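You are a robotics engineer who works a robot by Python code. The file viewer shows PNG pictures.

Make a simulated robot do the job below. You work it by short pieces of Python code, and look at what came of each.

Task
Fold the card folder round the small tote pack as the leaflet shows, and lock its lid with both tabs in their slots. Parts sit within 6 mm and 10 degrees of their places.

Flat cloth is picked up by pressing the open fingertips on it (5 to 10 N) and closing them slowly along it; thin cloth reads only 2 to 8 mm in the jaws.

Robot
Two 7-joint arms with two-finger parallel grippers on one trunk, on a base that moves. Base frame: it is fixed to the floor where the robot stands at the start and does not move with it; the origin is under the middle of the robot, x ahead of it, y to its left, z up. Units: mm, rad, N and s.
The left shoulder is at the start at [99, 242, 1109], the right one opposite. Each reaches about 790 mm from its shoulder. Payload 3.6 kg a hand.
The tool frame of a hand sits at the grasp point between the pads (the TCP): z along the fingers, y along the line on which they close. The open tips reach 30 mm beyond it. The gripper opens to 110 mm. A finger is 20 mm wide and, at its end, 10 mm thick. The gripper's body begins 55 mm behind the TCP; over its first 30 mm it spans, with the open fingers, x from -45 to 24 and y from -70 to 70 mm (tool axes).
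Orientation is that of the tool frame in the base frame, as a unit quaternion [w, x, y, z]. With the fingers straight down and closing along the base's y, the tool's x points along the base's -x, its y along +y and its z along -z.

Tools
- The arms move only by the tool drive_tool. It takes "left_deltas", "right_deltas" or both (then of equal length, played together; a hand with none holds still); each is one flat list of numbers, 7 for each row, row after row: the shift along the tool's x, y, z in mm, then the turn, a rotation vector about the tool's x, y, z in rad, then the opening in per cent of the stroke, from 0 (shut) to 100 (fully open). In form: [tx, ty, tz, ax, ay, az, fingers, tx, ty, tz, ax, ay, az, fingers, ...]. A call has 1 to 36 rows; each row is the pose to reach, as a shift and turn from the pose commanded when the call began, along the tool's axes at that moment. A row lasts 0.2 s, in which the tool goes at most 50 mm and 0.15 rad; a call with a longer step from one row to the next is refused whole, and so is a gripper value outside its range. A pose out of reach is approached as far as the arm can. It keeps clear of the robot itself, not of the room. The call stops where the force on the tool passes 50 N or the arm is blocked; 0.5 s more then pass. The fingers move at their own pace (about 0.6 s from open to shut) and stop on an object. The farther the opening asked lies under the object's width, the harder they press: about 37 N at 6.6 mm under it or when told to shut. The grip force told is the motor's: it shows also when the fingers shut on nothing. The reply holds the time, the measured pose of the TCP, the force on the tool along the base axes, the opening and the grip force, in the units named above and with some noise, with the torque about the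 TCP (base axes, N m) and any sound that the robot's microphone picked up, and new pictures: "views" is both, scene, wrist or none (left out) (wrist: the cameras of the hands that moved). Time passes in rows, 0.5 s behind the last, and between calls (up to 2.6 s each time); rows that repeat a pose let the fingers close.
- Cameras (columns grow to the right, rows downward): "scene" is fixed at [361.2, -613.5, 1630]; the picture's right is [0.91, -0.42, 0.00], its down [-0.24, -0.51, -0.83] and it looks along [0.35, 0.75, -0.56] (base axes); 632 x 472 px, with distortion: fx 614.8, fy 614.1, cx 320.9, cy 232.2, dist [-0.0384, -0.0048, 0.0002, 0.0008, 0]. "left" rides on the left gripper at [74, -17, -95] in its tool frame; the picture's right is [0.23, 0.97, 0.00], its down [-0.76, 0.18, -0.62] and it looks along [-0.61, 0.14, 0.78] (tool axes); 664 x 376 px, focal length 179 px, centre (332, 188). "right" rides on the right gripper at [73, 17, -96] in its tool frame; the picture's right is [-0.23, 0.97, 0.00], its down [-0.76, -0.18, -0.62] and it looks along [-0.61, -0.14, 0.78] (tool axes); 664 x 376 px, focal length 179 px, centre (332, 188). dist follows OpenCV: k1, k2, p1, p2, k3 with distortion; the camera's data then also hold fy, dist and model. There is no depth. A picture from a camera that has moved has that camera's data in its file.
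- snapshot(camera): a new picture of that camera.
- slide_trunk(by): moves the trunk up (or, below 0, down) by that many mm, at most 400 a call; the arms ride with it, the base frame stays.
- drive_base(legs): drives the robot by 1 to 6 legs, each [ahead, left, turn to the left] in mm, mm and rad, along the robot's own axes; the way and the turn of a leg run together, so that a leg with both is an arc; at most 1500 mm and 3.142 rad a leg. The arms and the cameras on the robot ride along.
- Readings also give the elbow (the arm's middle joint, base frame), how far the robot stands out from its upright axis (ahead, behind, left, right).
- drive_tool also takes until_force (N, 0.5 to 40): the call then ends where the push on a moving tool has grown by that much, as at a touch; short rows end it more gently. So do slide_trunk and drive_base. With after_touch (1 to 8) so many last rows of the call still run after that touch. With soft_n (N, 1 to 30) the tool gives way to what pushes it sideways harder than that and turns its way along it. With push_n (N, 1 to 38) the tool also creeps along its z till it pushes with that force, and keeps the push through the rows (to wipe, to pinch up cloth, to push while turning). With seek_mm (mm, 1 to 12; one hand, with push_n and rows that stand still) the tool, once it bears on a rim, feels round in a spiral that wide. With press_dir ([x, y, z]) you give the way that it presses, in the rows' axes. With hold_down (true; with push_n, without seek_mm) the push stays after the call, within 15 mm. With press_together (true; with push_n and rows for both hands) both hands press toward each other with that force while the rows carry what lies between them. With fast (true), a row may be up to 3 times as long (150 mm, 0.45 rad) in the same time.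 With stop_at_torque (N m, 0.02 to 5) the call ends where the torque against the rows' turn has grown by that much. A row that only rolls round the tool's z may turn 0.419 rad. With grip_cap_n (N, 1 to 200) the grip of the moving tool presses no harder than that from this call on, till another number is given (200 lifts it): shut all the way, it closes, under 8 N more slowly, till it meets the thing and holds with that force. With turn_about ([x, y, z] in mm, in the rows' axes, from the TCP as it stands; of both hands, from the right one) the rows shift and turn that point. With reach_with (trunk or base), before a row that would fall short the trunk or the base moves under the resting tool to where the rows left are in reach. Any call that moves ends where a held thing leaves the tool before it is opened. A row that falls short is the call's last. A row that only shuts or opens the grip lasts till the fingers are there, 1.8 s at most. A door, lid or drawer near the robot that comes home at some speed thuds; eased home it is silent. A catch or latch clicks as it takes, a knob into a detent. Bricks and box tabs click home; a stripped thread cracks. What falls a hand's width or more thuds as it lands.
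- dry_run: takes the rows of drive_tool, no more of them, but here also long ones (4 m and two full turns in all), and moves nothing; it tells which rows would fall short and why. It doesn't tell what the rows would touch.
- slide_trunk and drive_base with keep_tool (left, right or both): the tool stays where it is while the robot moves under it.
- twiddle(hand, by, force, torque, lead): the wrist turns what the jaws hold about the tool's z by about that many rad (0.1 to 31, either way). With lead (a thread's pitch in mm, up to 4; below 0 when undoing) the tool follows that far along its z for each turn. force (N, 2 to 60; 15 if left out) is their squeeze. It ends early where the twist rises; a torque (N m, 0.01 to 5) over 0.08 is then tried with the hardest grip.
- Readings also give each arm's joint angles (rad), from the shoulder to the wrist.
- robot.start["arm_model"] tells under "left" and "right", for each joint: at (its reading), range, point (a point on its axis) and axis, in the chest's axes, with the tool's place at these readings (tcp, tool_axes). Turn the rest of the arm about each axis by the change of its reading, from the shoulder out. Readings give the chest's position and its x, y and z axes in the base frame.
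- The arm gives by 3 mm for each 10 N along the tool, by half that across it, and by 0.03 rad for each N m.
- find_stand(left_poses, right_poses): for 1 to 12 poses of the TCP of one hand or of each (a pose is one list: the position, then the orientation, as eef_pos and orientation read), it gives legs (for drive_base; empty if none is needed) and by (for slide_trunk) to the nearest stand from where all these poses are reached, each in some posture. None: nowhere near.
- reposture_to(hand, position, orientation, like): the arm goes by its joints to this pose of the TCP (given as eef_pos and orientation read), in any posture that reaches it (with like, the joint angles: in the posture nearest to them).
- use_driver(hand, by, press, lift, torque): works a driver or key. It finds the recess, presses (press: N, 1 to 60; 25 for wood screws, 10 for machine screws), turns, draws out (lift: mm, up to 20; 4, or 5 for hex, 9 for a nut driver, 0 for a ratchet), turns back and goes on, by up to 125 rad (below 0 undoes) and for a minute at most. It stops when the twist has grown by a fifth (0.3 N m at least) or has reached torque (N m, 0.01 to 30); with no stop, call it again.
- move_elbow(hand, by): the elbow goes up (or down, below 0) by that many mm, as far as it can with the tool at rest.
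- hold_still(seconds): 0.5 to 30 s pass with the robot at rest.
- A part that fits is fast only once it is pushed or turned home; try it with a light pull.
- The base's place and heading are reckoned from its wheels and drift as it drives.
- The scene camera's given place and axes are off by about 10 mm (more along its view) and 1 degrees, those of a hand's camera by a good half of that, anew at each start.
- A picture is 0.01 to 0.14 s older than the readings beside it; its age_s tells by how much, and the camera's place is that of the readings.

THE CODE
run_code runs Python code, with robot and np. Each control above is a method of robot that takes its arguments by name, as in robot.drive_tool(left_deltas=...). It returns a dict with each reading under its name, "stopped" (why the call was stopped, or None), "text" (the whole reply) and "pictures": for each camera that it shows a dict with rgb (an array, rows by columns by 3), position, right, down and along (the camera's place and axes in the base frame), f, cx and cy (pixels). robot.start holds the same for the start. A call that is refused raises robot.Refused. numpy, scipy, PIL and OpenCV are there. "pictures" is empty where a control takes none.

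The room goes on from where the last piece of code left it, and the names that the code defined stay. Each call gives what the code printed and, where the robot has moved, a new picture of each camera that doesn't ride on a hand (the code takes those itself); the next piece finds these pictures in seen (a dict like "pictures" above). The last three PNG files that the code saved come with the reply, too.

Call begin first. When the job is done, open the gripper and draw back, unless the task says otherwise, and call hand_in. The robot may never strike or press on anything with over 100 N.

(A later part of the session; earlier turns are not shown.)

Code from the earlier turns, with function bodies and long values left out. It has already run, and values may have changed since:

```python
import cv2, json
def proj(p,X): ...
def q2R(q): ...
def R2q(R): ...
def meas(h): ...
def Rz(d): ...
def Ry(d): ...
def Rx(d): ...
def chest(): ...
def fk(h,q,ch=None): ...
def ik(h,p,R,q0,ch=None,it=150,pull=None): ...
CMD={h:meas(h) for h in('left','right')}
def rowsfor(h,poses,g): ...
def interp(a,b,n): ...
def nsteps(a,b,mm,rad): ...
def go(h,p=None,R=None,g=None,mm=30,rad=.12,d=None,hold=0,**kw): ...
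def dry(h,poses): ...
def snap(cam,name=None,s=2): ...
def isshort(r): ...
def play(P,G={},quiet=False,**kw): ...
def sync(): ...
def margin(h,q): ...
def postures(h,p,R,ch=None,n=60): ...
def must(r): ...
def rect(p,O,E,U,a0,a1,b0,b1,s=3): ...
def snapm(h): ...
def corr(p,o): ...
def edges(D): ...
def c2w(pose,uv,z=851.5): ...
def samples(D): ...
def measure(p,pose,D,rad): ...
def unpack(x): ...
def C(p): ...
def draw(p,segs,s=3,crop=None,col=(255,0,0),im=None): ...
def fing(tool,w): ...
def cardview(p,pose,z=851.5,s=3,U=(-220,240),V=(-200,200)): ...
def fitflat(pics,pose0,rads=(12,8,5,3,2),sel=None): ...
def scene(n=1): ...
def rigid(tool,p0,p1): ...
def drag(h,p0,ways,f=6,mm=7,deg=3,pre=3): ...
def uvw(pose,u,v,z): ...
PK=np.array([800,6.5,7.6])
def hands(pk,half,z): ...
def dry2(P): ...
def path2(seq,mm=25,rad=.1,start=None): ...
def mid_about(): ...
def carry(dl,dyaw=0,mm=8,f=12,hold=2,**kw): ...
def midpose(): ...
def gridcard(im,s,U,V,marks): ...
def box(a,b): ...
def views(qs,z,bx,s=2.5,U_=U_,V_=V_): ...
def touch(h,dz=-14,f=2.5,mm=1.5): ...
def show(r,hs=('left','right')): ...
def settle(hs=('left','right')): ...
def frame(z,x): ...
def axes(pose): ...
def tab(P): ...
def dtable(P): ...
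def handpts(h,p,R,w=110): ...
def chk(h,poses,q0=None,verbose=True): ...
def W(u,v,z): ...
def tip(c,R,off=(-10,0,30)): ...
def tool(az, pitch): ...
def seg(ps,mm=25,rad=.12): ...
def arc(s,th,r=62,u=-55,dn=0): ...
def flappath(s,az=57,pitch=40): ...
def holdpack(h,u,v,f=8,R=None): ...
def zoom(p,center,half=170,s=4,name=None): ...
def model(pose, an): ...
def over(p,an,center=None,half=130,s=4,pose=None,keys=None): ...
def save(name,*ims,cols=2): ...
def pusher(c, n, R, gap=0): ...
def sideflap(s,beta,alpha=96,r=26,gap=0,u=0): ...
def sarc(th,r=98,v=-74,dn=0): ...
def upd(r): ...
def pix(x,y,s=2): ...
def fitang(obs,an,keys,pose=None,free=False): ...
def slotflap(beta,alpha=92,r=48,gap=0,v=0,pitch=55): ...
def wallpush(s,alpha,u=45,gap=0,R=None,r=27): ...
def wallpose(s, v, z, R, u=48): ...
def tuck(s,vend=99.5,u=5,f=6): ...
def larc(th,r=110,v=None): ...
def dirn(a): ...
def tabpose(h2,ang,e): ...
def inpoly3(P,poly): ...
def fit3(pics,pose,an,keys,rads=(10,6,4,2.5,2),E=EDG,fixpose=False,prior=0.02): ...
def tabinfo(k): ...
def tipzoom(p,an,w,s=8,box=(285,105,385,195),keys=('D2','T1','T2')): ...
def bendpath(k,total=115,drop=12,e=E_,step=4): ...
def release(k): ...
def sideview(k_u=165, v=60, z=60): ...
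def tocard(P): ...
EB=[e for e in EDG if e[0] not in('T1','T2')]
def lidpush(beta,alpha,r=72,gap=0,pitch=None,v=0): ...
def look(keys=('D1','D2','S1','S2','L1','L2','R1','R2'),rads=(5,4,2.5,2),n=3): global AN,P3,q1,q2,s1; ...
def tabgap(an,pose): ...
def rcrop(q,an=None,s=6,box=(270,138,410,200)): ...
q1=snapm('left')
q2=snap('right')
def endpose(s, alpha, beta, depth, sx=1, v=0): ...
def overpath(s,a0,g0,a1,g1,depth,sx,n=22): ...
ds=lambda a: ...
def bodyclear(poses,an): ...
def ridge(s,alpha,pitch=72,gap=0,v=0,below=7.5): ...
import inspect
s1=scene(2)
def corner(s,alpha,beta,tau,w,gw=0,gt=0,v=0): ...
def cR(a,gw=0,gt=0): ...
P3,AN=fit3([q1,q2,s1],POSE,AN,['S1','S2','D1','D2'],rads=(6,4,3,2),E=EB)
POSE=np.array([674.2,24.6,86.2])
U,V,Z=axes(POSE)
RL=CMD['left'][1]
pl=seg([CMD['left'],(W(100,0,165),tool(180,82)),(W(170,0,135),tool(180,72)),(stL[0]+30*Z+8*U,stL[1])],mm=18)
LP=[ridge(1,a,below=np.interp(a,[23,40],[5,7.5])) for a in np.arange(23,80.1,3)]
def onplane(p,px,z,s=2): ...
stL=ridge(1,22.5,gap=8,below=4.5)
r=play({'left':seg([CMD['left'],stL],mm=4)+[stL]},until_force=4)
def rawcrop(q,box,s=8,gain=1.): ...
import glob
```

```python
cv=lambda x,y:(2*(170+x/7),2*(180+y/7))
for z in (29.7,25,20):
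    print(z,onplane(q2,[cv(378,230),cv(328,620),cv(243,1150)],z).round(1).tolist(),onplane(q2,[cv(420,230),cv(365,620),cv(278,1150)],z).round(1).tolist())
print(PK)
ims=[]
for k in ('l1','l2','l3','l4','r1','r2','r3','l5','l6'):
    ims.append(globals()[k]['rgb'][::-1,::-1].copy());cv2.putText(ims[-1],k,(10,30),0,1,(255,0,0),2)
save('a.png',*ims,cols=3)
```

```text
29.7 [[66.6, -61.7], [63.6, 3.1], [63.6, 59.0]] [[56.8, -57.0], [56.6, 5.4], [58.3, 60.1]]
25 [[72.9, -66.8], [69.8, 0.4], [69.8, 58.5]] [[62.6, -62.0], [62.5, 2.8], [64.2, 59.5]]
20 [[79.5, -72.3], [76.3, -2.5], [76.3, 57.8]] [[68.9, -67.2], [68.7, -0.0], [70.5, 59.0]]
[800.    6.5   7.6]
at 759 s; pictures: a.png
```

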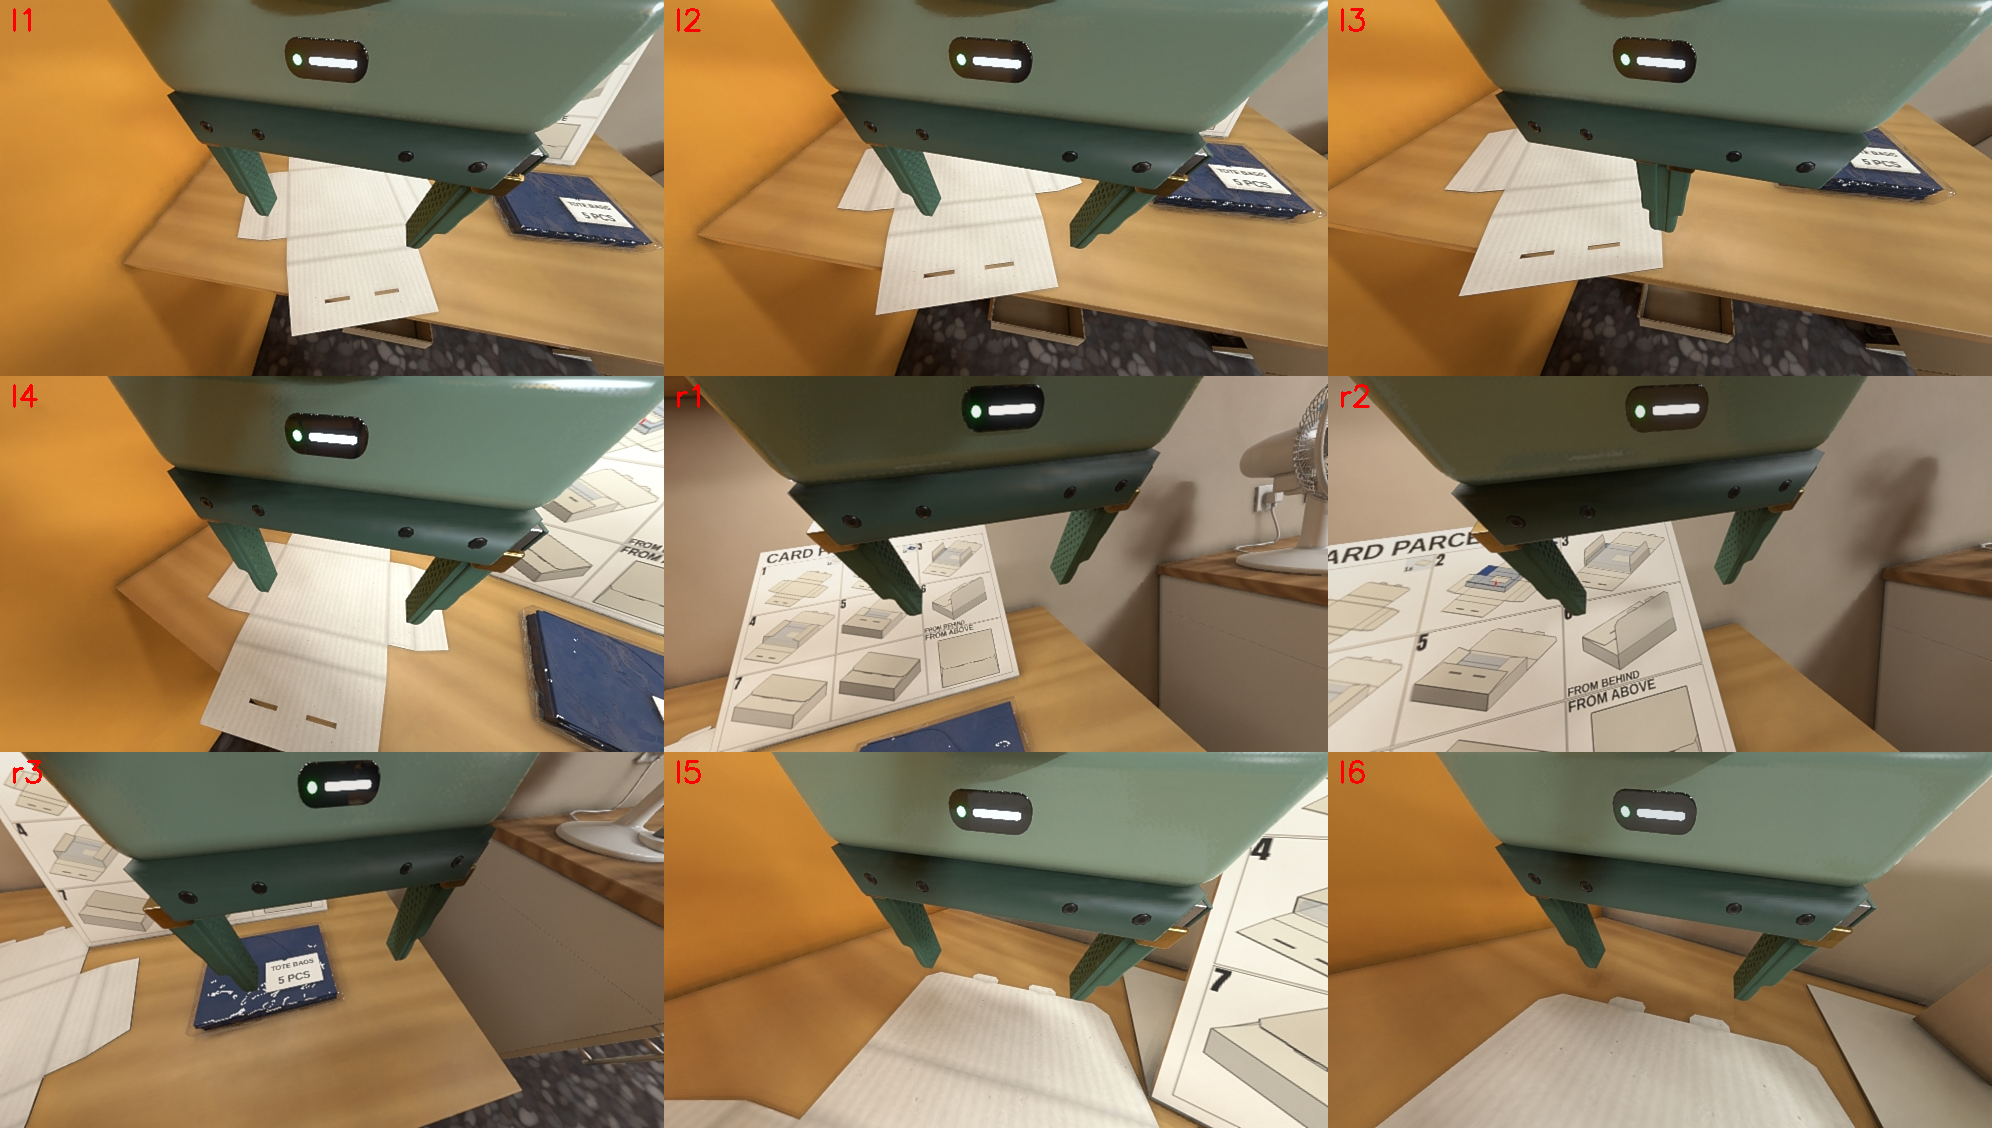

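```python
POSE=np.array([674.2,24.5,86.15]);U,V,Z=axes(POSE)
LP=[ridge(1,a,below=np.interp(a,[23,40],[5,7.5])) for a in np.arange(23,80.1,3)]
r=play({'left':seg([CMD['left'],LP[0]],mm=2.5)+LP[1:]+[LP[-1]]*2},until_force=6)
print(tocard(meas('left')[0]),tocard(LP[-1][0]))
r=upd(robot.hold_still(seconds=1));show(r)
AN.update(D1=79,D2=92,S1=90.3,S2=89.3,L1=80,L2=99,R1=84.5,R2=98)
look(keys=('D1','D2','S1','S2'),rads=(8,5,3,2))
save('a.png',over(q2,AN,s=2,pose=P3),over(s1,AN,center=W(0,0,30),half=130,s=4,pose=P3),cols=1)
```

```text
t764.6 stop=
 left p=[680.2, 124.8, 907.2] F=[0.16, 2.83, -0.87] w=110.1 g=0.0
 !! right_still pressing with: 8
[[100.48   0.75  57.2 ]] [[99.49  0.   58.73]]
t765.6 stop=
 left p=[680.2, 124.7, 907.3] F=[0.24, 2.67, -0.47] w=110.1 g=0.0
 right p=[669.6, -48.7, 910.6] F=[0.3, -2.21, 8.5] w=32.9 g=1.6
 !! right_still pressing with: 8
fit3 [672.23  24.56  86.11] {'D1': 84.7, 'D2': 80.2, 'S1': 90.8, 'S2': 110.2} med 0.36 [12, 91, 132]
at 766 s; pictures: scene, a.png
```

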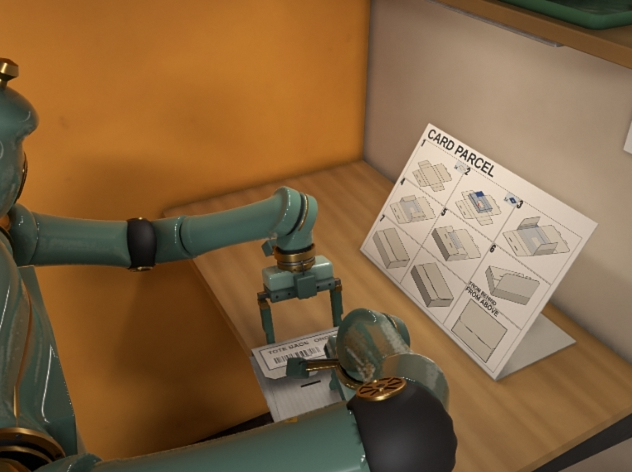

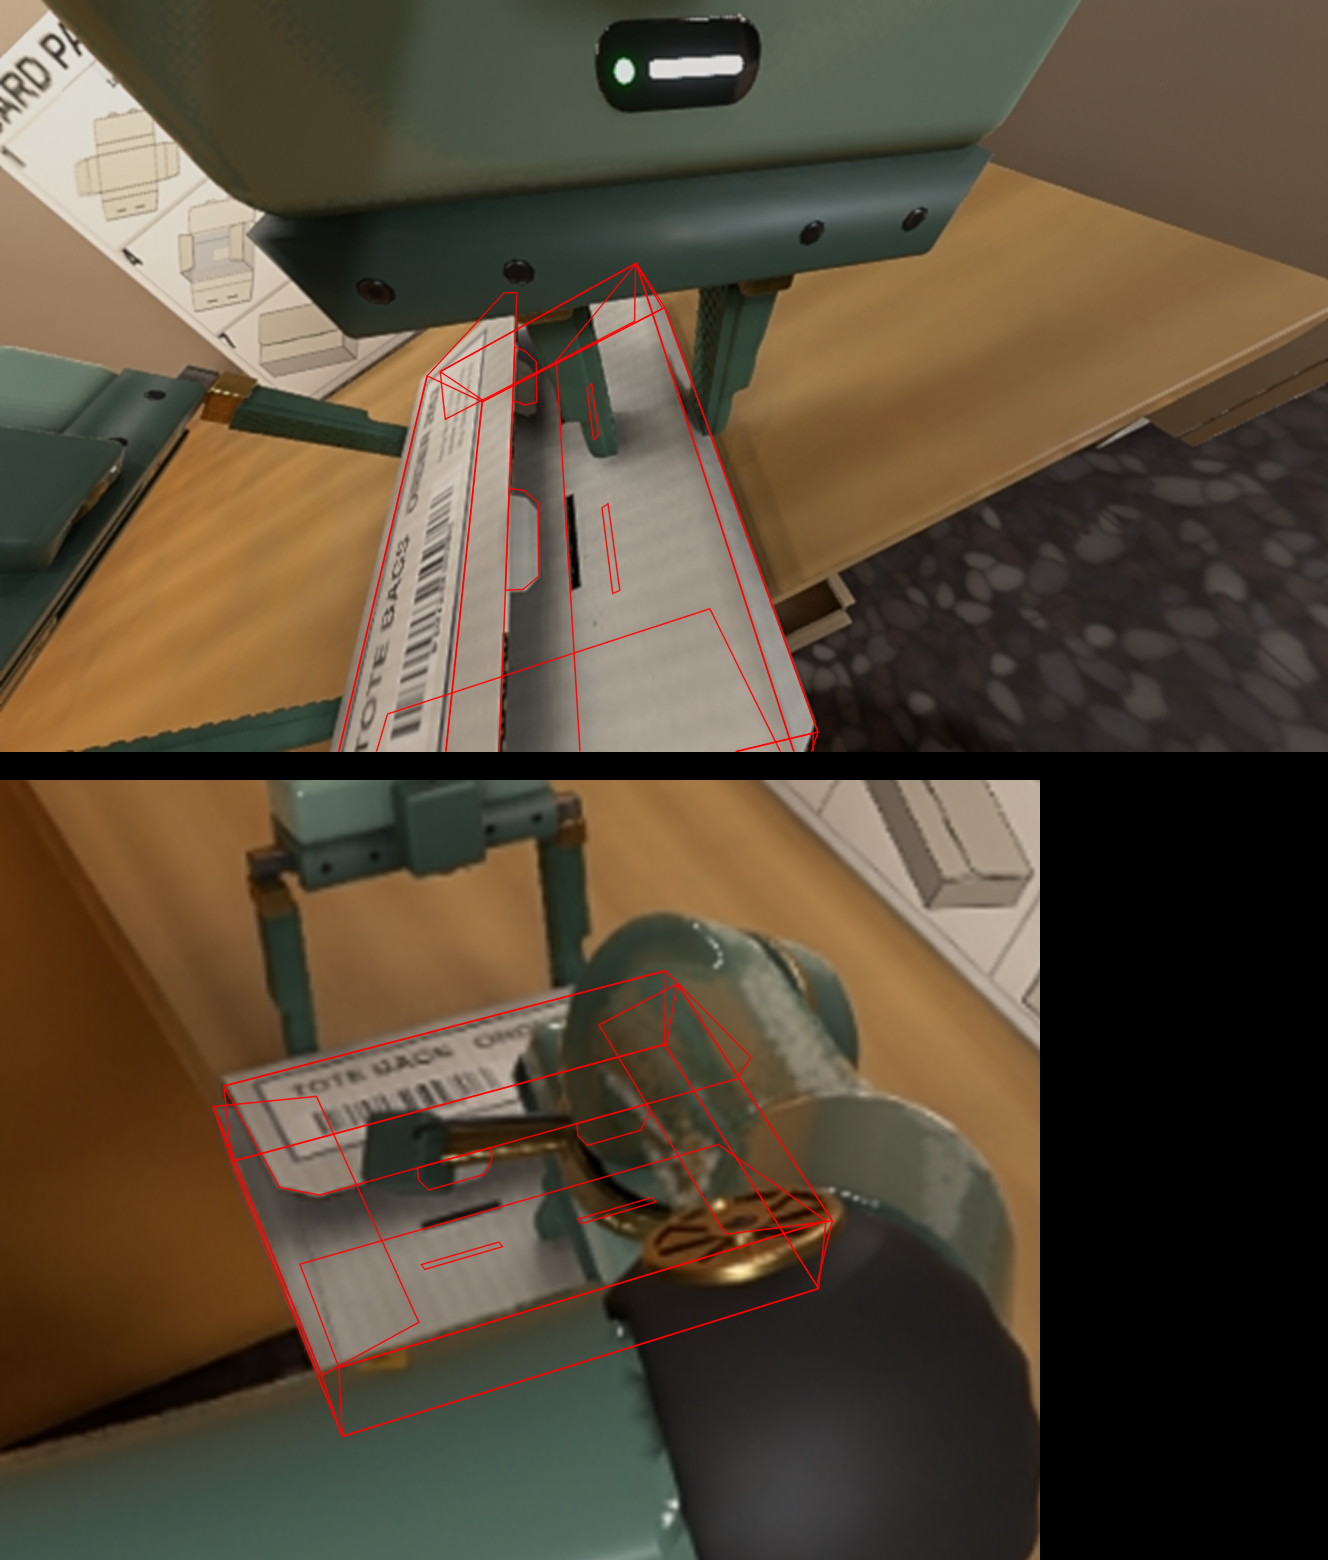

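```python
AN.update(D1=78,D2=90,S1=90.3,S2=89.3)
ED=[e for e in EB if e[0] in('D2','T1','T2','D1')]
_,AN=fit3([q1,q2,s1],POSE,AN,['D1','D2'],rads=(6,4,3,2),E=ED,fixpose=True);P3=POSE.copy();tabgap(AN,POSE)
r=play({'left':[ridge(1,a) for a in (81,82,83,84,85,85,85)]},until_force=4)
look(keys=None);AN.update(D1=83)
_,AN=fit3([q1,q2,s1],POSE,AN,['D1','D2'],rads=(8,5,3,2),E=ED,fixpose=True);tabgap(AN,POSE)
save('a.png',over(q2,AN,s=2,pose=P3),over(s1,AN,center=W(0,0,30),half=130,s=4,pose=P3),cols=1)
back=[ridge(1,a,gap=1) for a in (80,75,70,65,60,55,50)]+[ridge(1,50,gap=15)]
r=play({'left':seg([CMD['left']]+back,mm=3)},until_force=8)
r=go('left',d=25*U+70*Z,mm=15,quiet=True);settle(['left'])
look(keys=None);AN.update(D1=58,D2=90)
P3,AN=fit3([q1,q2,s1],POSE,AN,['D1','D2'],rads=(10,6,4,2.5,2),E=EB)
save('b.png',over(q2,AN,s=2,pose=P3),over(q1,AN,s=2,pose=P3),cols=1)
```

```text
fit3 [674.2   24.5   86.15] {'D1': 78.2, 'D2': 88.9} med 0.47 [17, 49, 40]
tab tip [[-14.19  32.9   51.61]] slot [[-20.8   32.9   39.87]]
t767.2 stop=
 left p=[680.0, 121.9, 908.8] F=[0.57, 2.88, -0.44] w=110.1 g=0.1
 !! right_still pressing with: 8
fit3 [674.2   24.5   86.15] {'D1': 83.9, 'D2': 88.0} med 0.53 [18, 45, 41]
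tab tip [[-18.75  32.9   44.15]] slot [[-20.8   32.9   39.87]]
t771.3 stop=
 left p=[683.8, 156.0, 896.2] F=[-0.8, 1.0, 0.8] w=110.1 g=0.0
 !! right_still pressing with: 8
fit3 [673.06  24.9   86.12] {'D1': 69.2, 'D2': 79.1} med 0.5 [21, 121, 119]
at 773 s; pictures: scene, a.png, b.png
```

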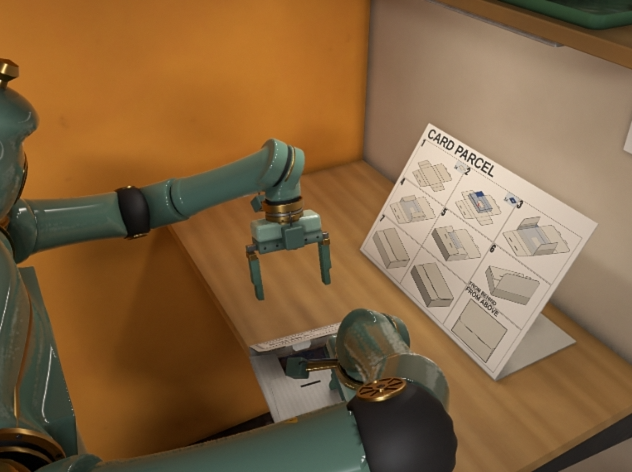

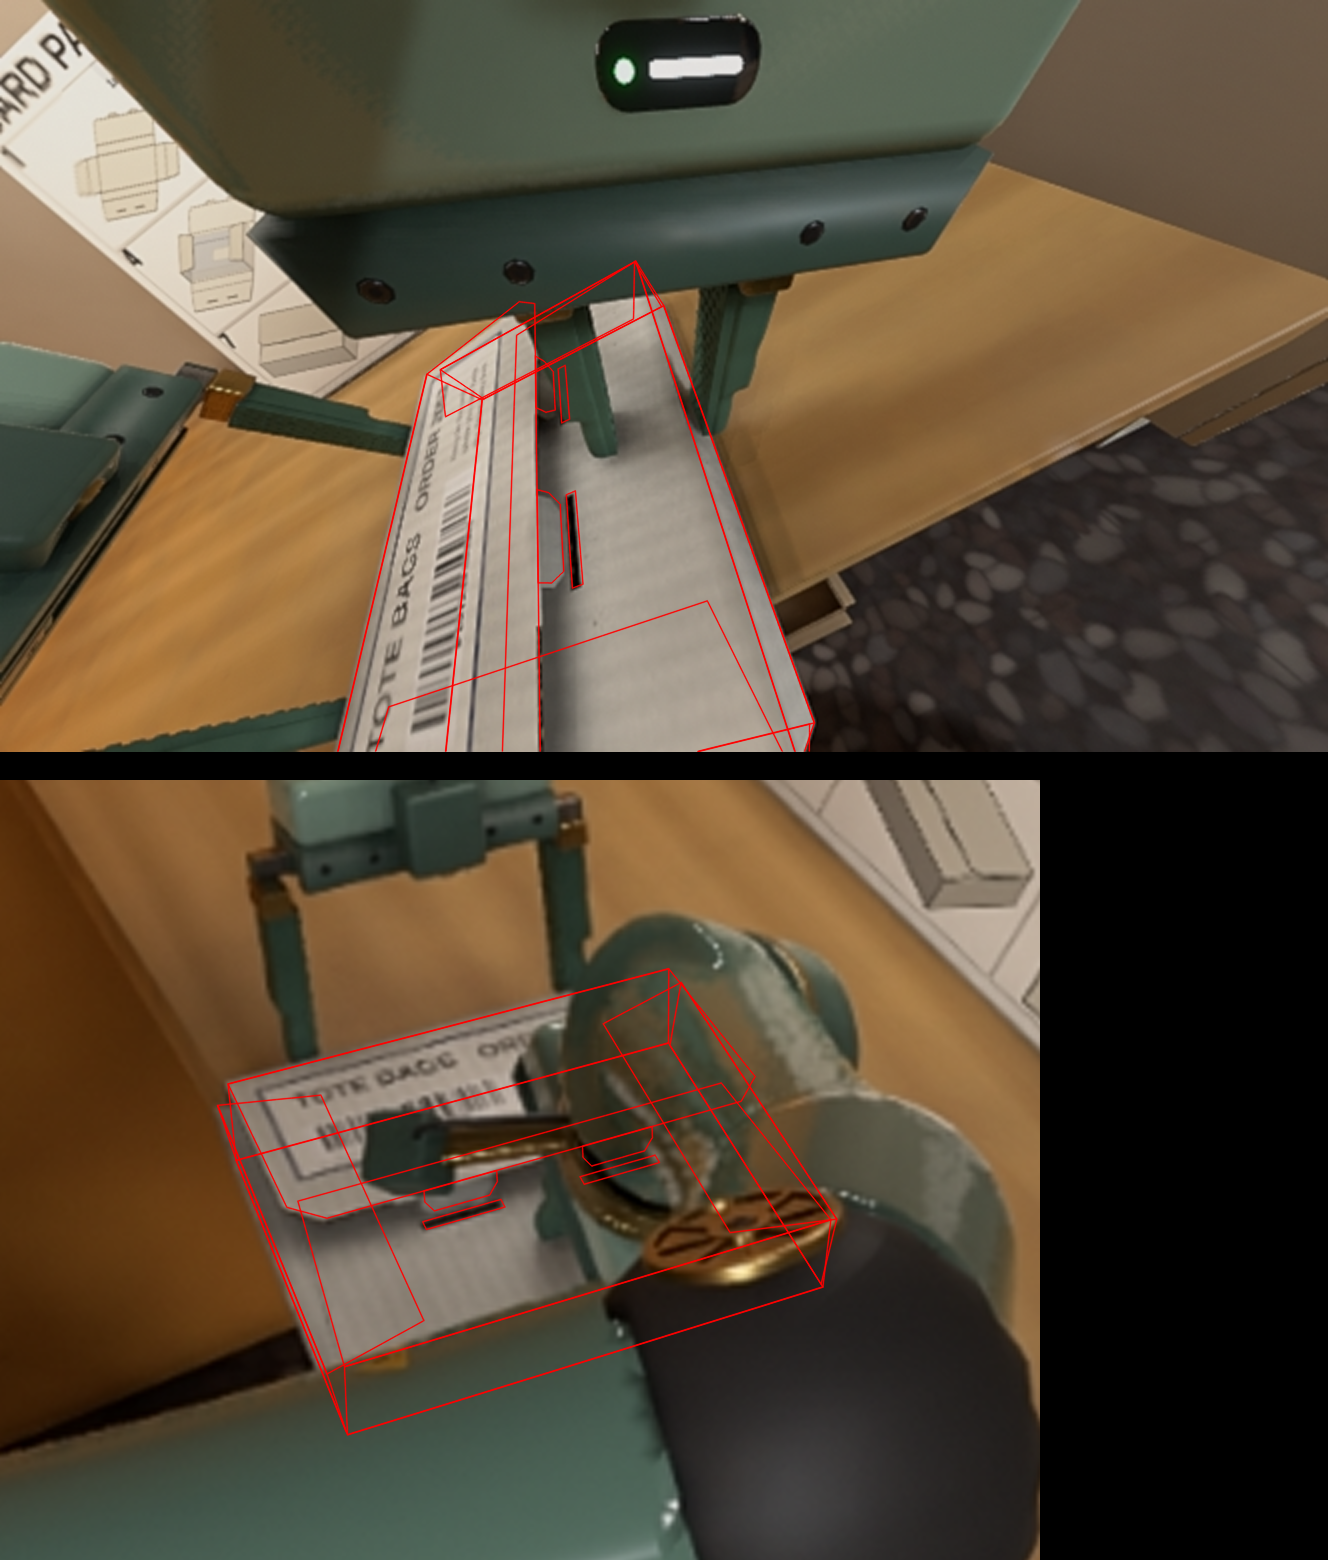

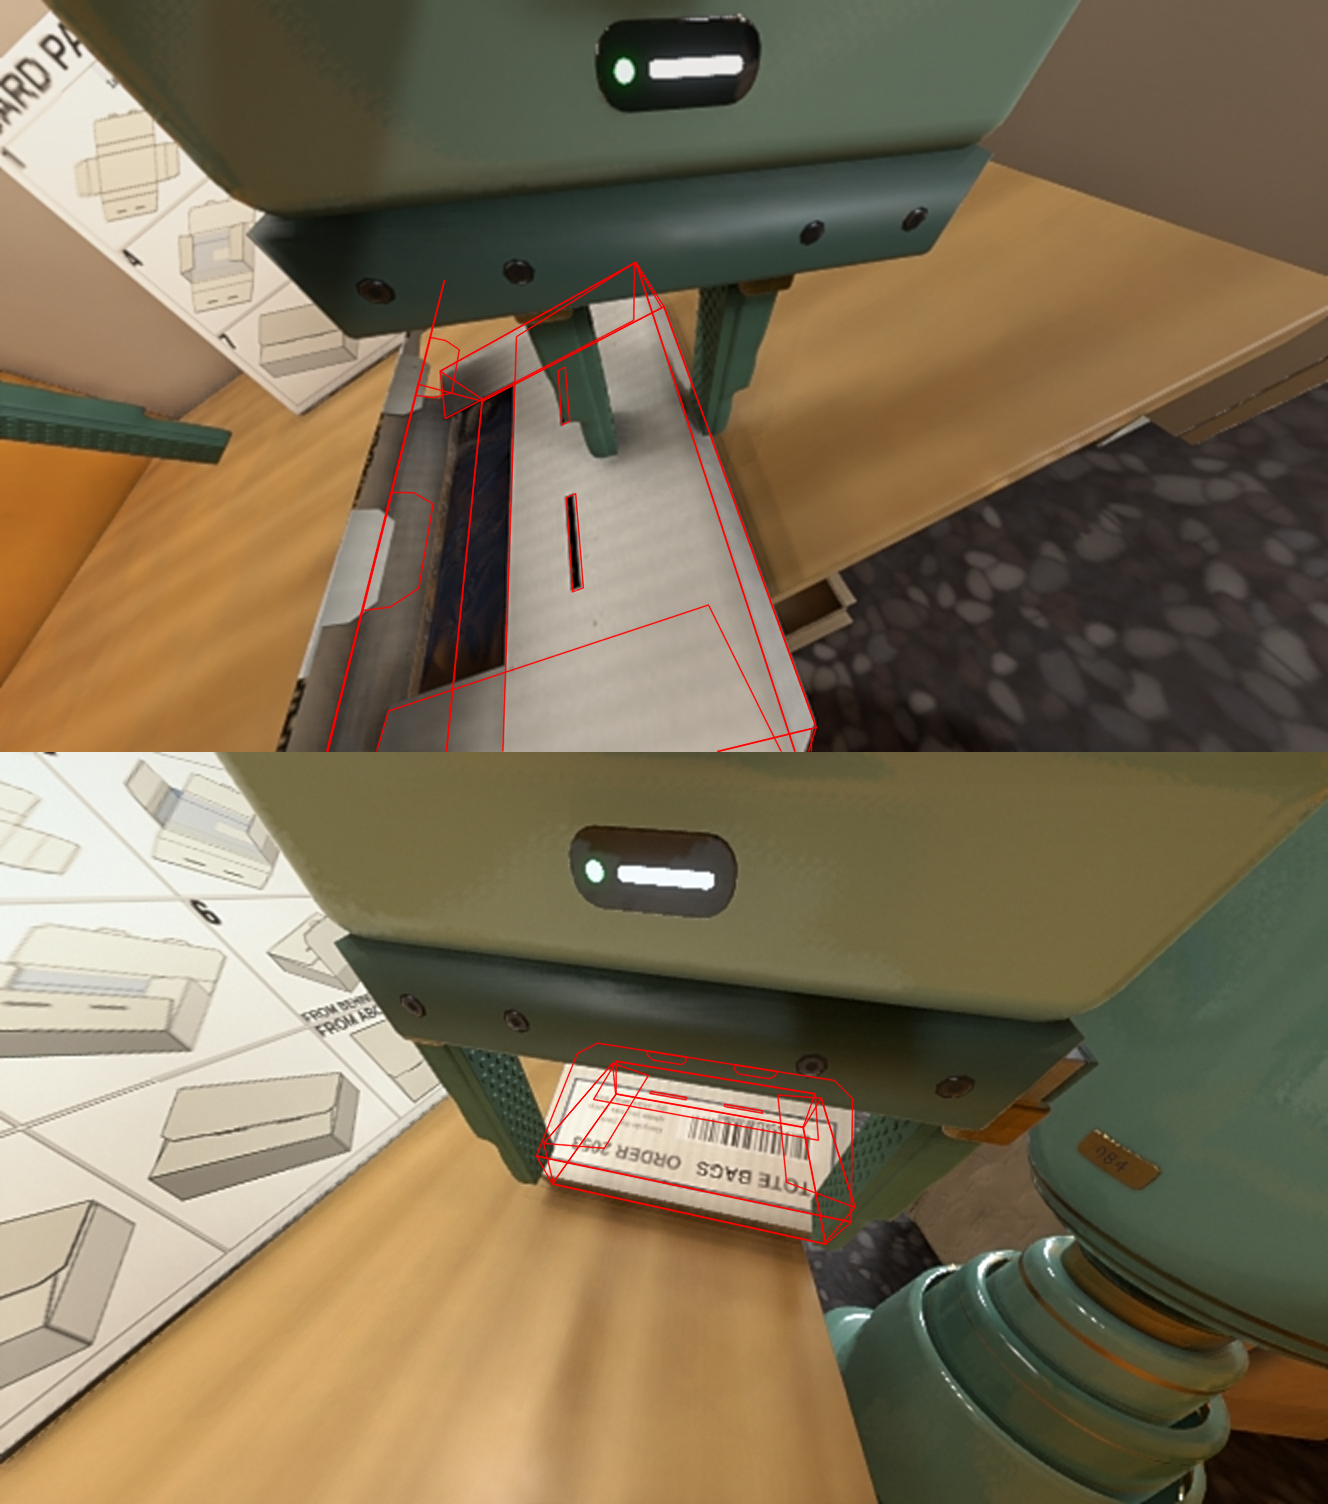

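```python
P3=POSE.copy()
for d1,d2 in ((52,88),(55,84),(48,92)):
    _,an=fit3([q1,q2,s1],POSE,dict(AN,D1=d1,D2=d2),['D1','D2'],rads=(6,4,2.5,2),E=ED,fixpose=True)
AN=an
save('b.png',over(q2,AN,s=2,pose=P3),over(q1,AN,s=2,pose=P3),cols=1)
WL=44
def cL(a,b=None,gw=0,gt=0,tp=None):
    b=a+88 if b is None else b
    tp=np.interp(a,[50,85],[14,17]) if tp is None else tp
    return corner(1,a,b,180-b+tp,WL,gw,gt)
t=cL(50,gw=6);c0=(t[0]-30*t[1][:,2],t[1]);c00=(c0[0]+50*Z+10*U,c0[1])
plc=seg([CMD['left'],(W(175,0,150),frame(-U*.5-Z*.87,U*.7+V*.7)),c00,c0],mm=20)
CL=[cL(a) for a in range(50,91,4)]
chk('left',plc+CL);print(len(plc));dry('left',plc+[t]+CL)
for p,R in [c00,c0]+CL[::3]+[cL(90,180)]: print(tocard(p).round(1), tocard(handpts('left',p,R)).min(0).round(),tocard(handpts('left',p,R)).max(0).round())
```

```text
fit3 [674.2   24.5   86.15] {'D1': 63.7, 'D2': 78.4} med 0.28 [19, 5, 45]
fit3 [674.2   24.5   86.15] {'D1': 63.6, 'D2': 78.4} med 0.28 [19, 5, 45]
fit3 [674.2   24.5   86.15] {'D1': 51.6, 'D2': 91.6} med 0.28 [20, 37, 48]
left err 0.2 margin 0.38 clear arm/hand/wall [ 70.  32. 184.] q [ 1.33  0.48 -1.17  1.54  1.99 -1.82  1.4 ] elbow [ 480.  353. 1054.]
19
every row is in reach
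[[146.3   0.  121.7]] [153. -45.  94.] [256.  95. 227.]
[[136.3  -0.   71.7]] [143. -45.  44.] [246.  95. 177.]
[[106.9  -0.   59. ]] [113. -45.  32.] [217.  95. 165.]
[[94.5 -0.  63.8]] [ 84. -45.  53.] [204.  95. 173.]
[[81.4 -0.  66.1]] [ 54. -45.  72.] [187.  95. 181.]
[[68.3  0.  65.7]] [ 25. -45.  89.] [166.  95. 185.]
[[62.5  0.  64.8]] [ 12. -45.  97.] [154.  95. 185.]
at 773 s; pictures: scene, b.png
```

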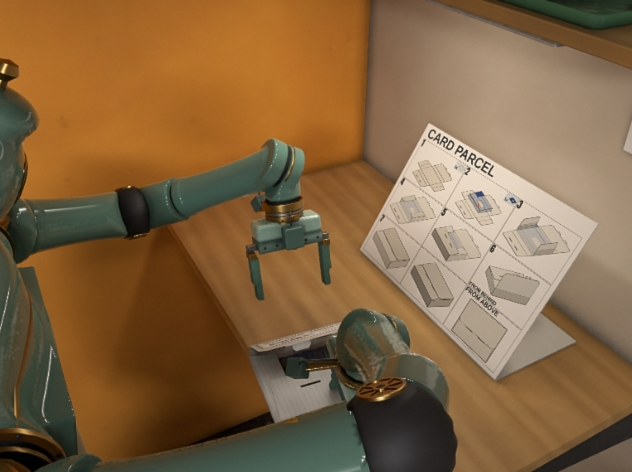

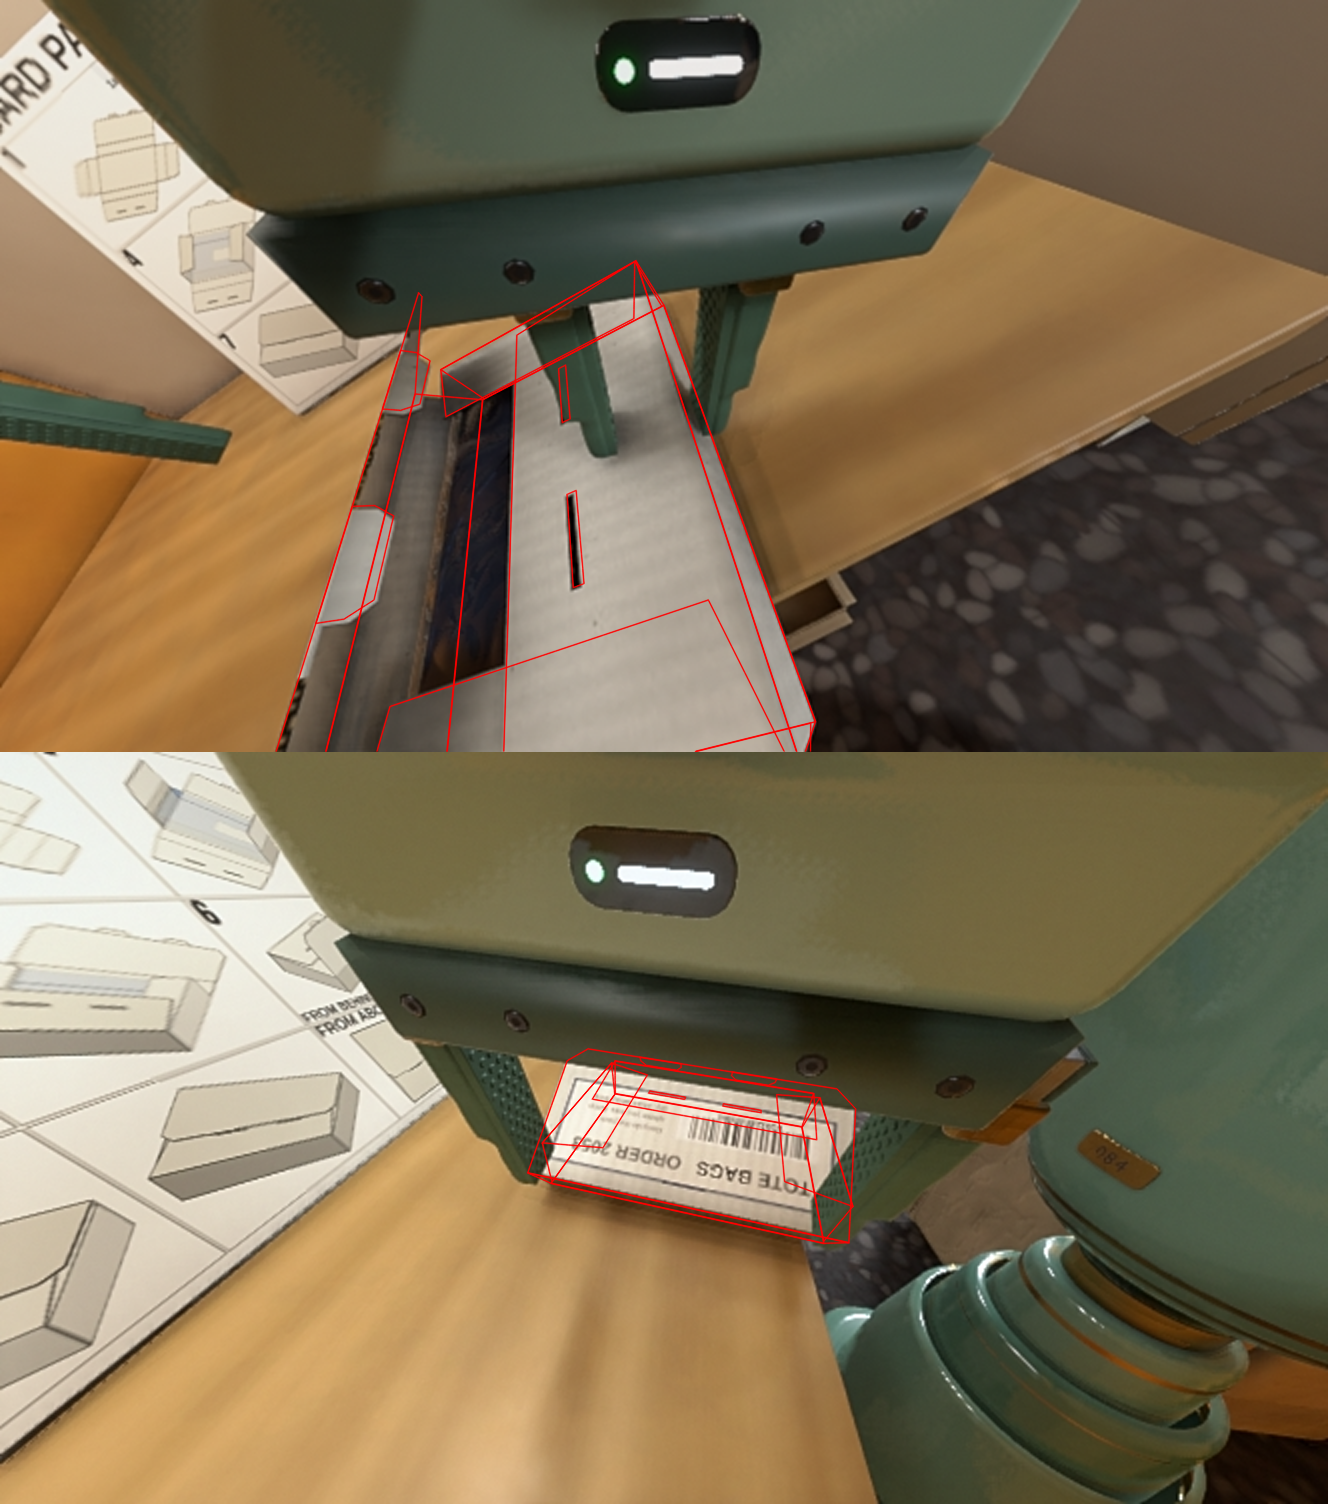

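```python
t=cL(50,141,gw=7,gt=3,tp=16);c0=(t[0]-25*t[1][:,2],t[1]);c00=(c0[0]+50*Z+10*U,c0[1])
plc=seg([CMD['left'],(W(175,0,150),frame(-U*.5-Z*.87,U*.7+V*.7)),c00,c0],mm=20)
play({'left':plc+[plc[-1]]},{'left':WL/1.1},quiet=True);settle(['left'])
r=play({'left':seg([CMD['left'],t],mm=3)+[t]},until_force=4)
print(tocard(meas('left')[0]),tocard(t[0]))
look(keys=('D1','D2'))
save('a.png',over(q2,AN,s=2,pose=P3),over(q1,AN,s=2,pose=P3),cols=1)
```

```text
t780.0 stop=
 left p=[681.6, 136.1, 906.9] F=[0.1, 0.0, 1.3] w=44.1 g=0.1
 !! right_still pressing with: 8
[[111.85   0.11  56.9 ]] [[112.78   0.    55.99]]
fit3 [672.69  25.13  86.08] {'D1': 54.8, 'D2': 88.7} med 0.33 [34, 140, 143]
at 780 s; pictures: scene, a.png
```

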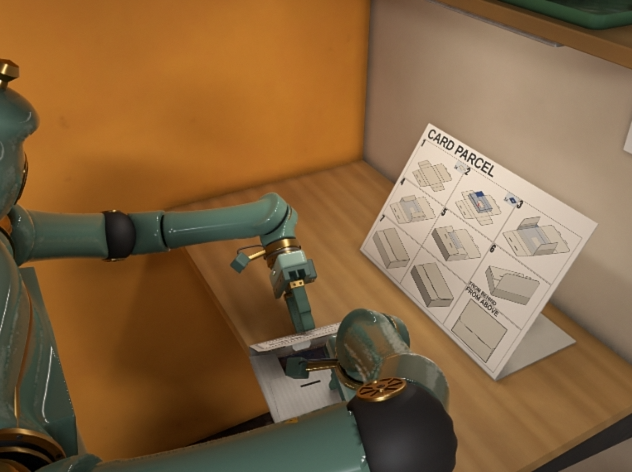

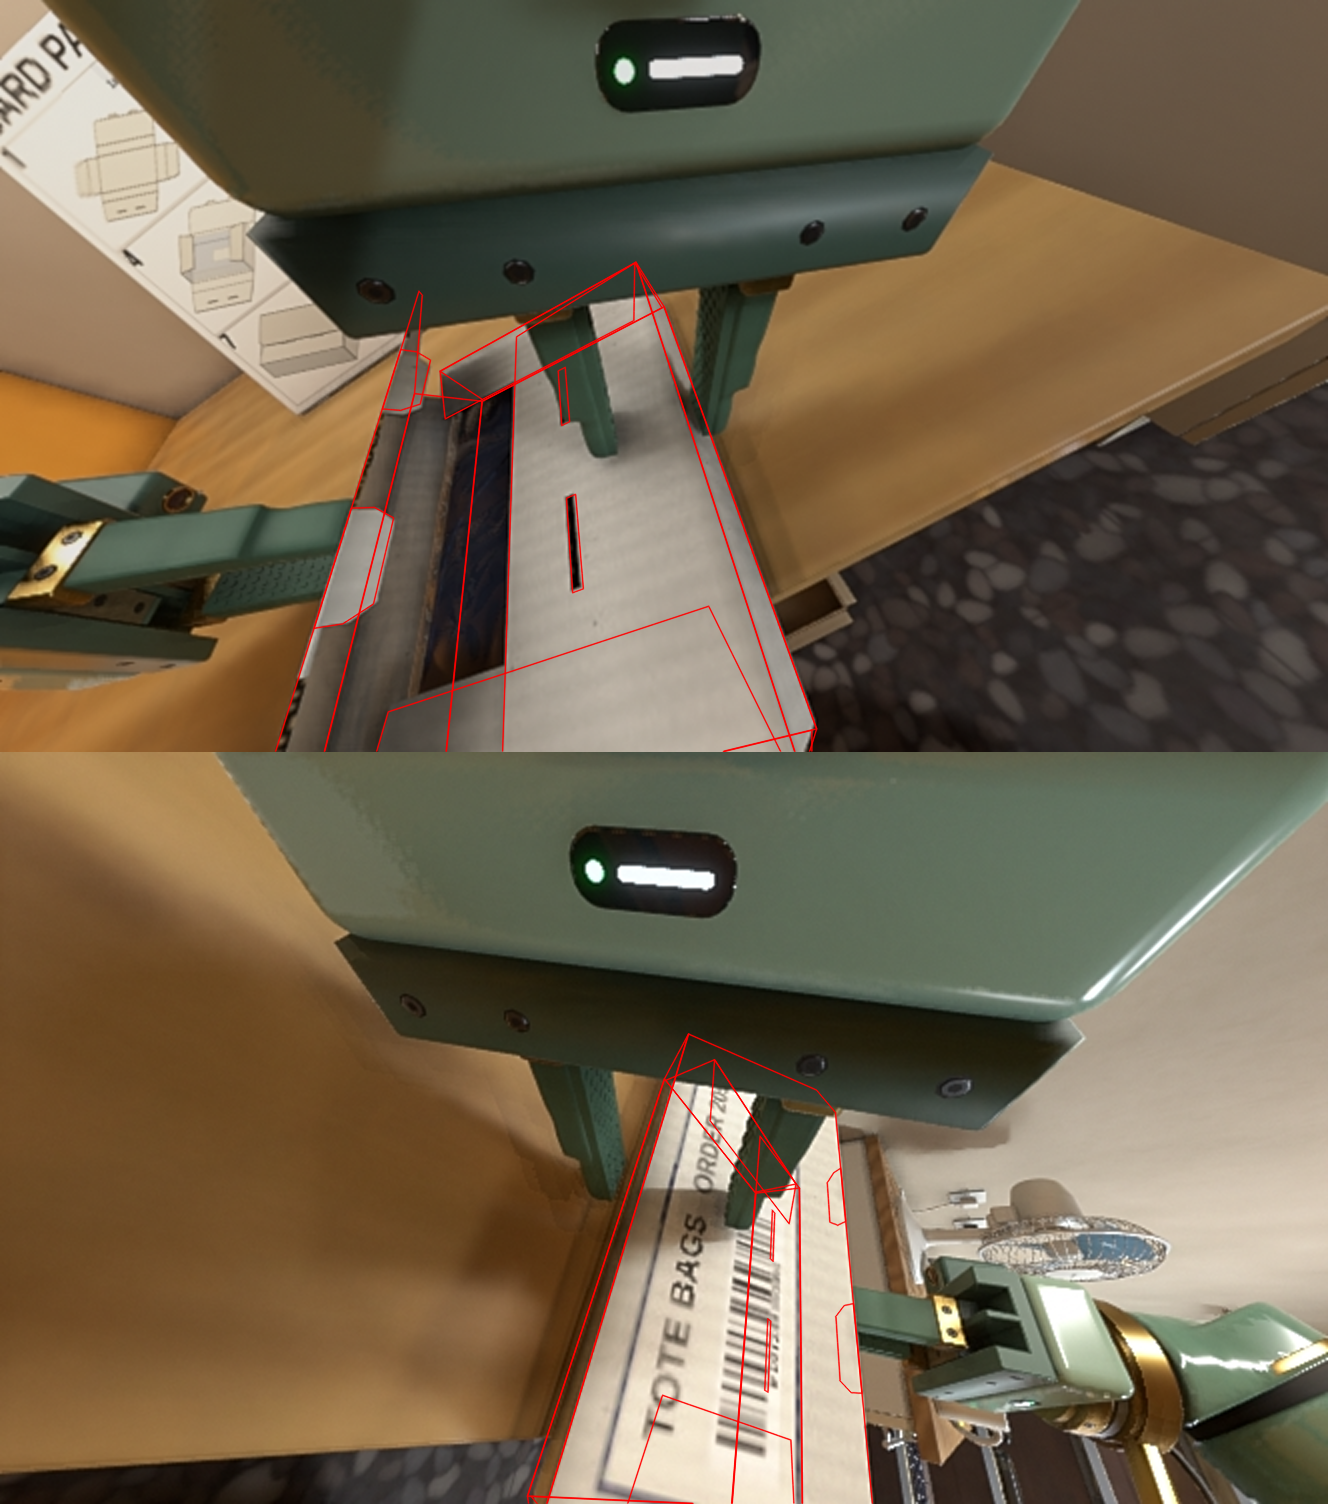

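```python
def cl(a,gw=0,gt=3.5): return corner(1,a,a+89,91-a+np.interp(a,[50,70],[16,20]),WL,gw,gt)
r=play({'left':[cl(50,gw=5),cl(51,gw=3),cl(52,gw=1)]+[cl(a) for a in list(np.arange(54,80.1,2))+[81,82,83,84,85,85,85]]},until_force=5)
print(tocard(meas('left')[0]),tocard(cl(85)[0]))
r=upd(robot.hold_still(seconds=1));show(r)
def lk(d1=None,d2=None,n=4):
    global AN,P3
    look(keys=None,n=n)
    if d1:AN.update(D1=d1)
    if d2:AN.update(D2=d2)
    P3=POSE.copy();_,AN=fit3([q1,q2,s1],POSE,AN,['D1','D2'],rads=(5,4,2.5,2),E=ED,fixpose=True);tabgap(AN,POSE)
lk(84,89)
save('a.png',over(q2,AN,s=2,pose=P3),over(q1,AN,s=2,pose=P3),cols=1)
save('b.png',rawcrop(q2,(245,160,325,320),s=7,gain=1.2))
```

```text
t784.9 stop=
 left p=[679.0, 94.5, 917.4] F=[0.12, 2.11, -0.97] w=44.5 g=1.3
 !! right_still pressing with: 8
[[70.16 -0.09 67.4 ]] [[70.78 -0.   67.34]]
t785.9 stop=
 left p=[679.0, 94.5, 917.4] F=[0.44, 2.67, -0.63] w=44.5 g=1.2
 right p=[669.4, -48.7, 910.6] F=[-0.3, -1.66, 8.7] w=32.9 g=2.3
 !! right_still pressing with: 8
fit3 [674.2   24.5   86.15] {'D1': 81.8, 'D2': 92.2} med 0.42 [2, 46, 42]
tab tip [[-17.31  32.9   40.41]] slot [[-20.8   32.9   39.87]]
at 786 s; pictures: scene, a.png, b.png
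```

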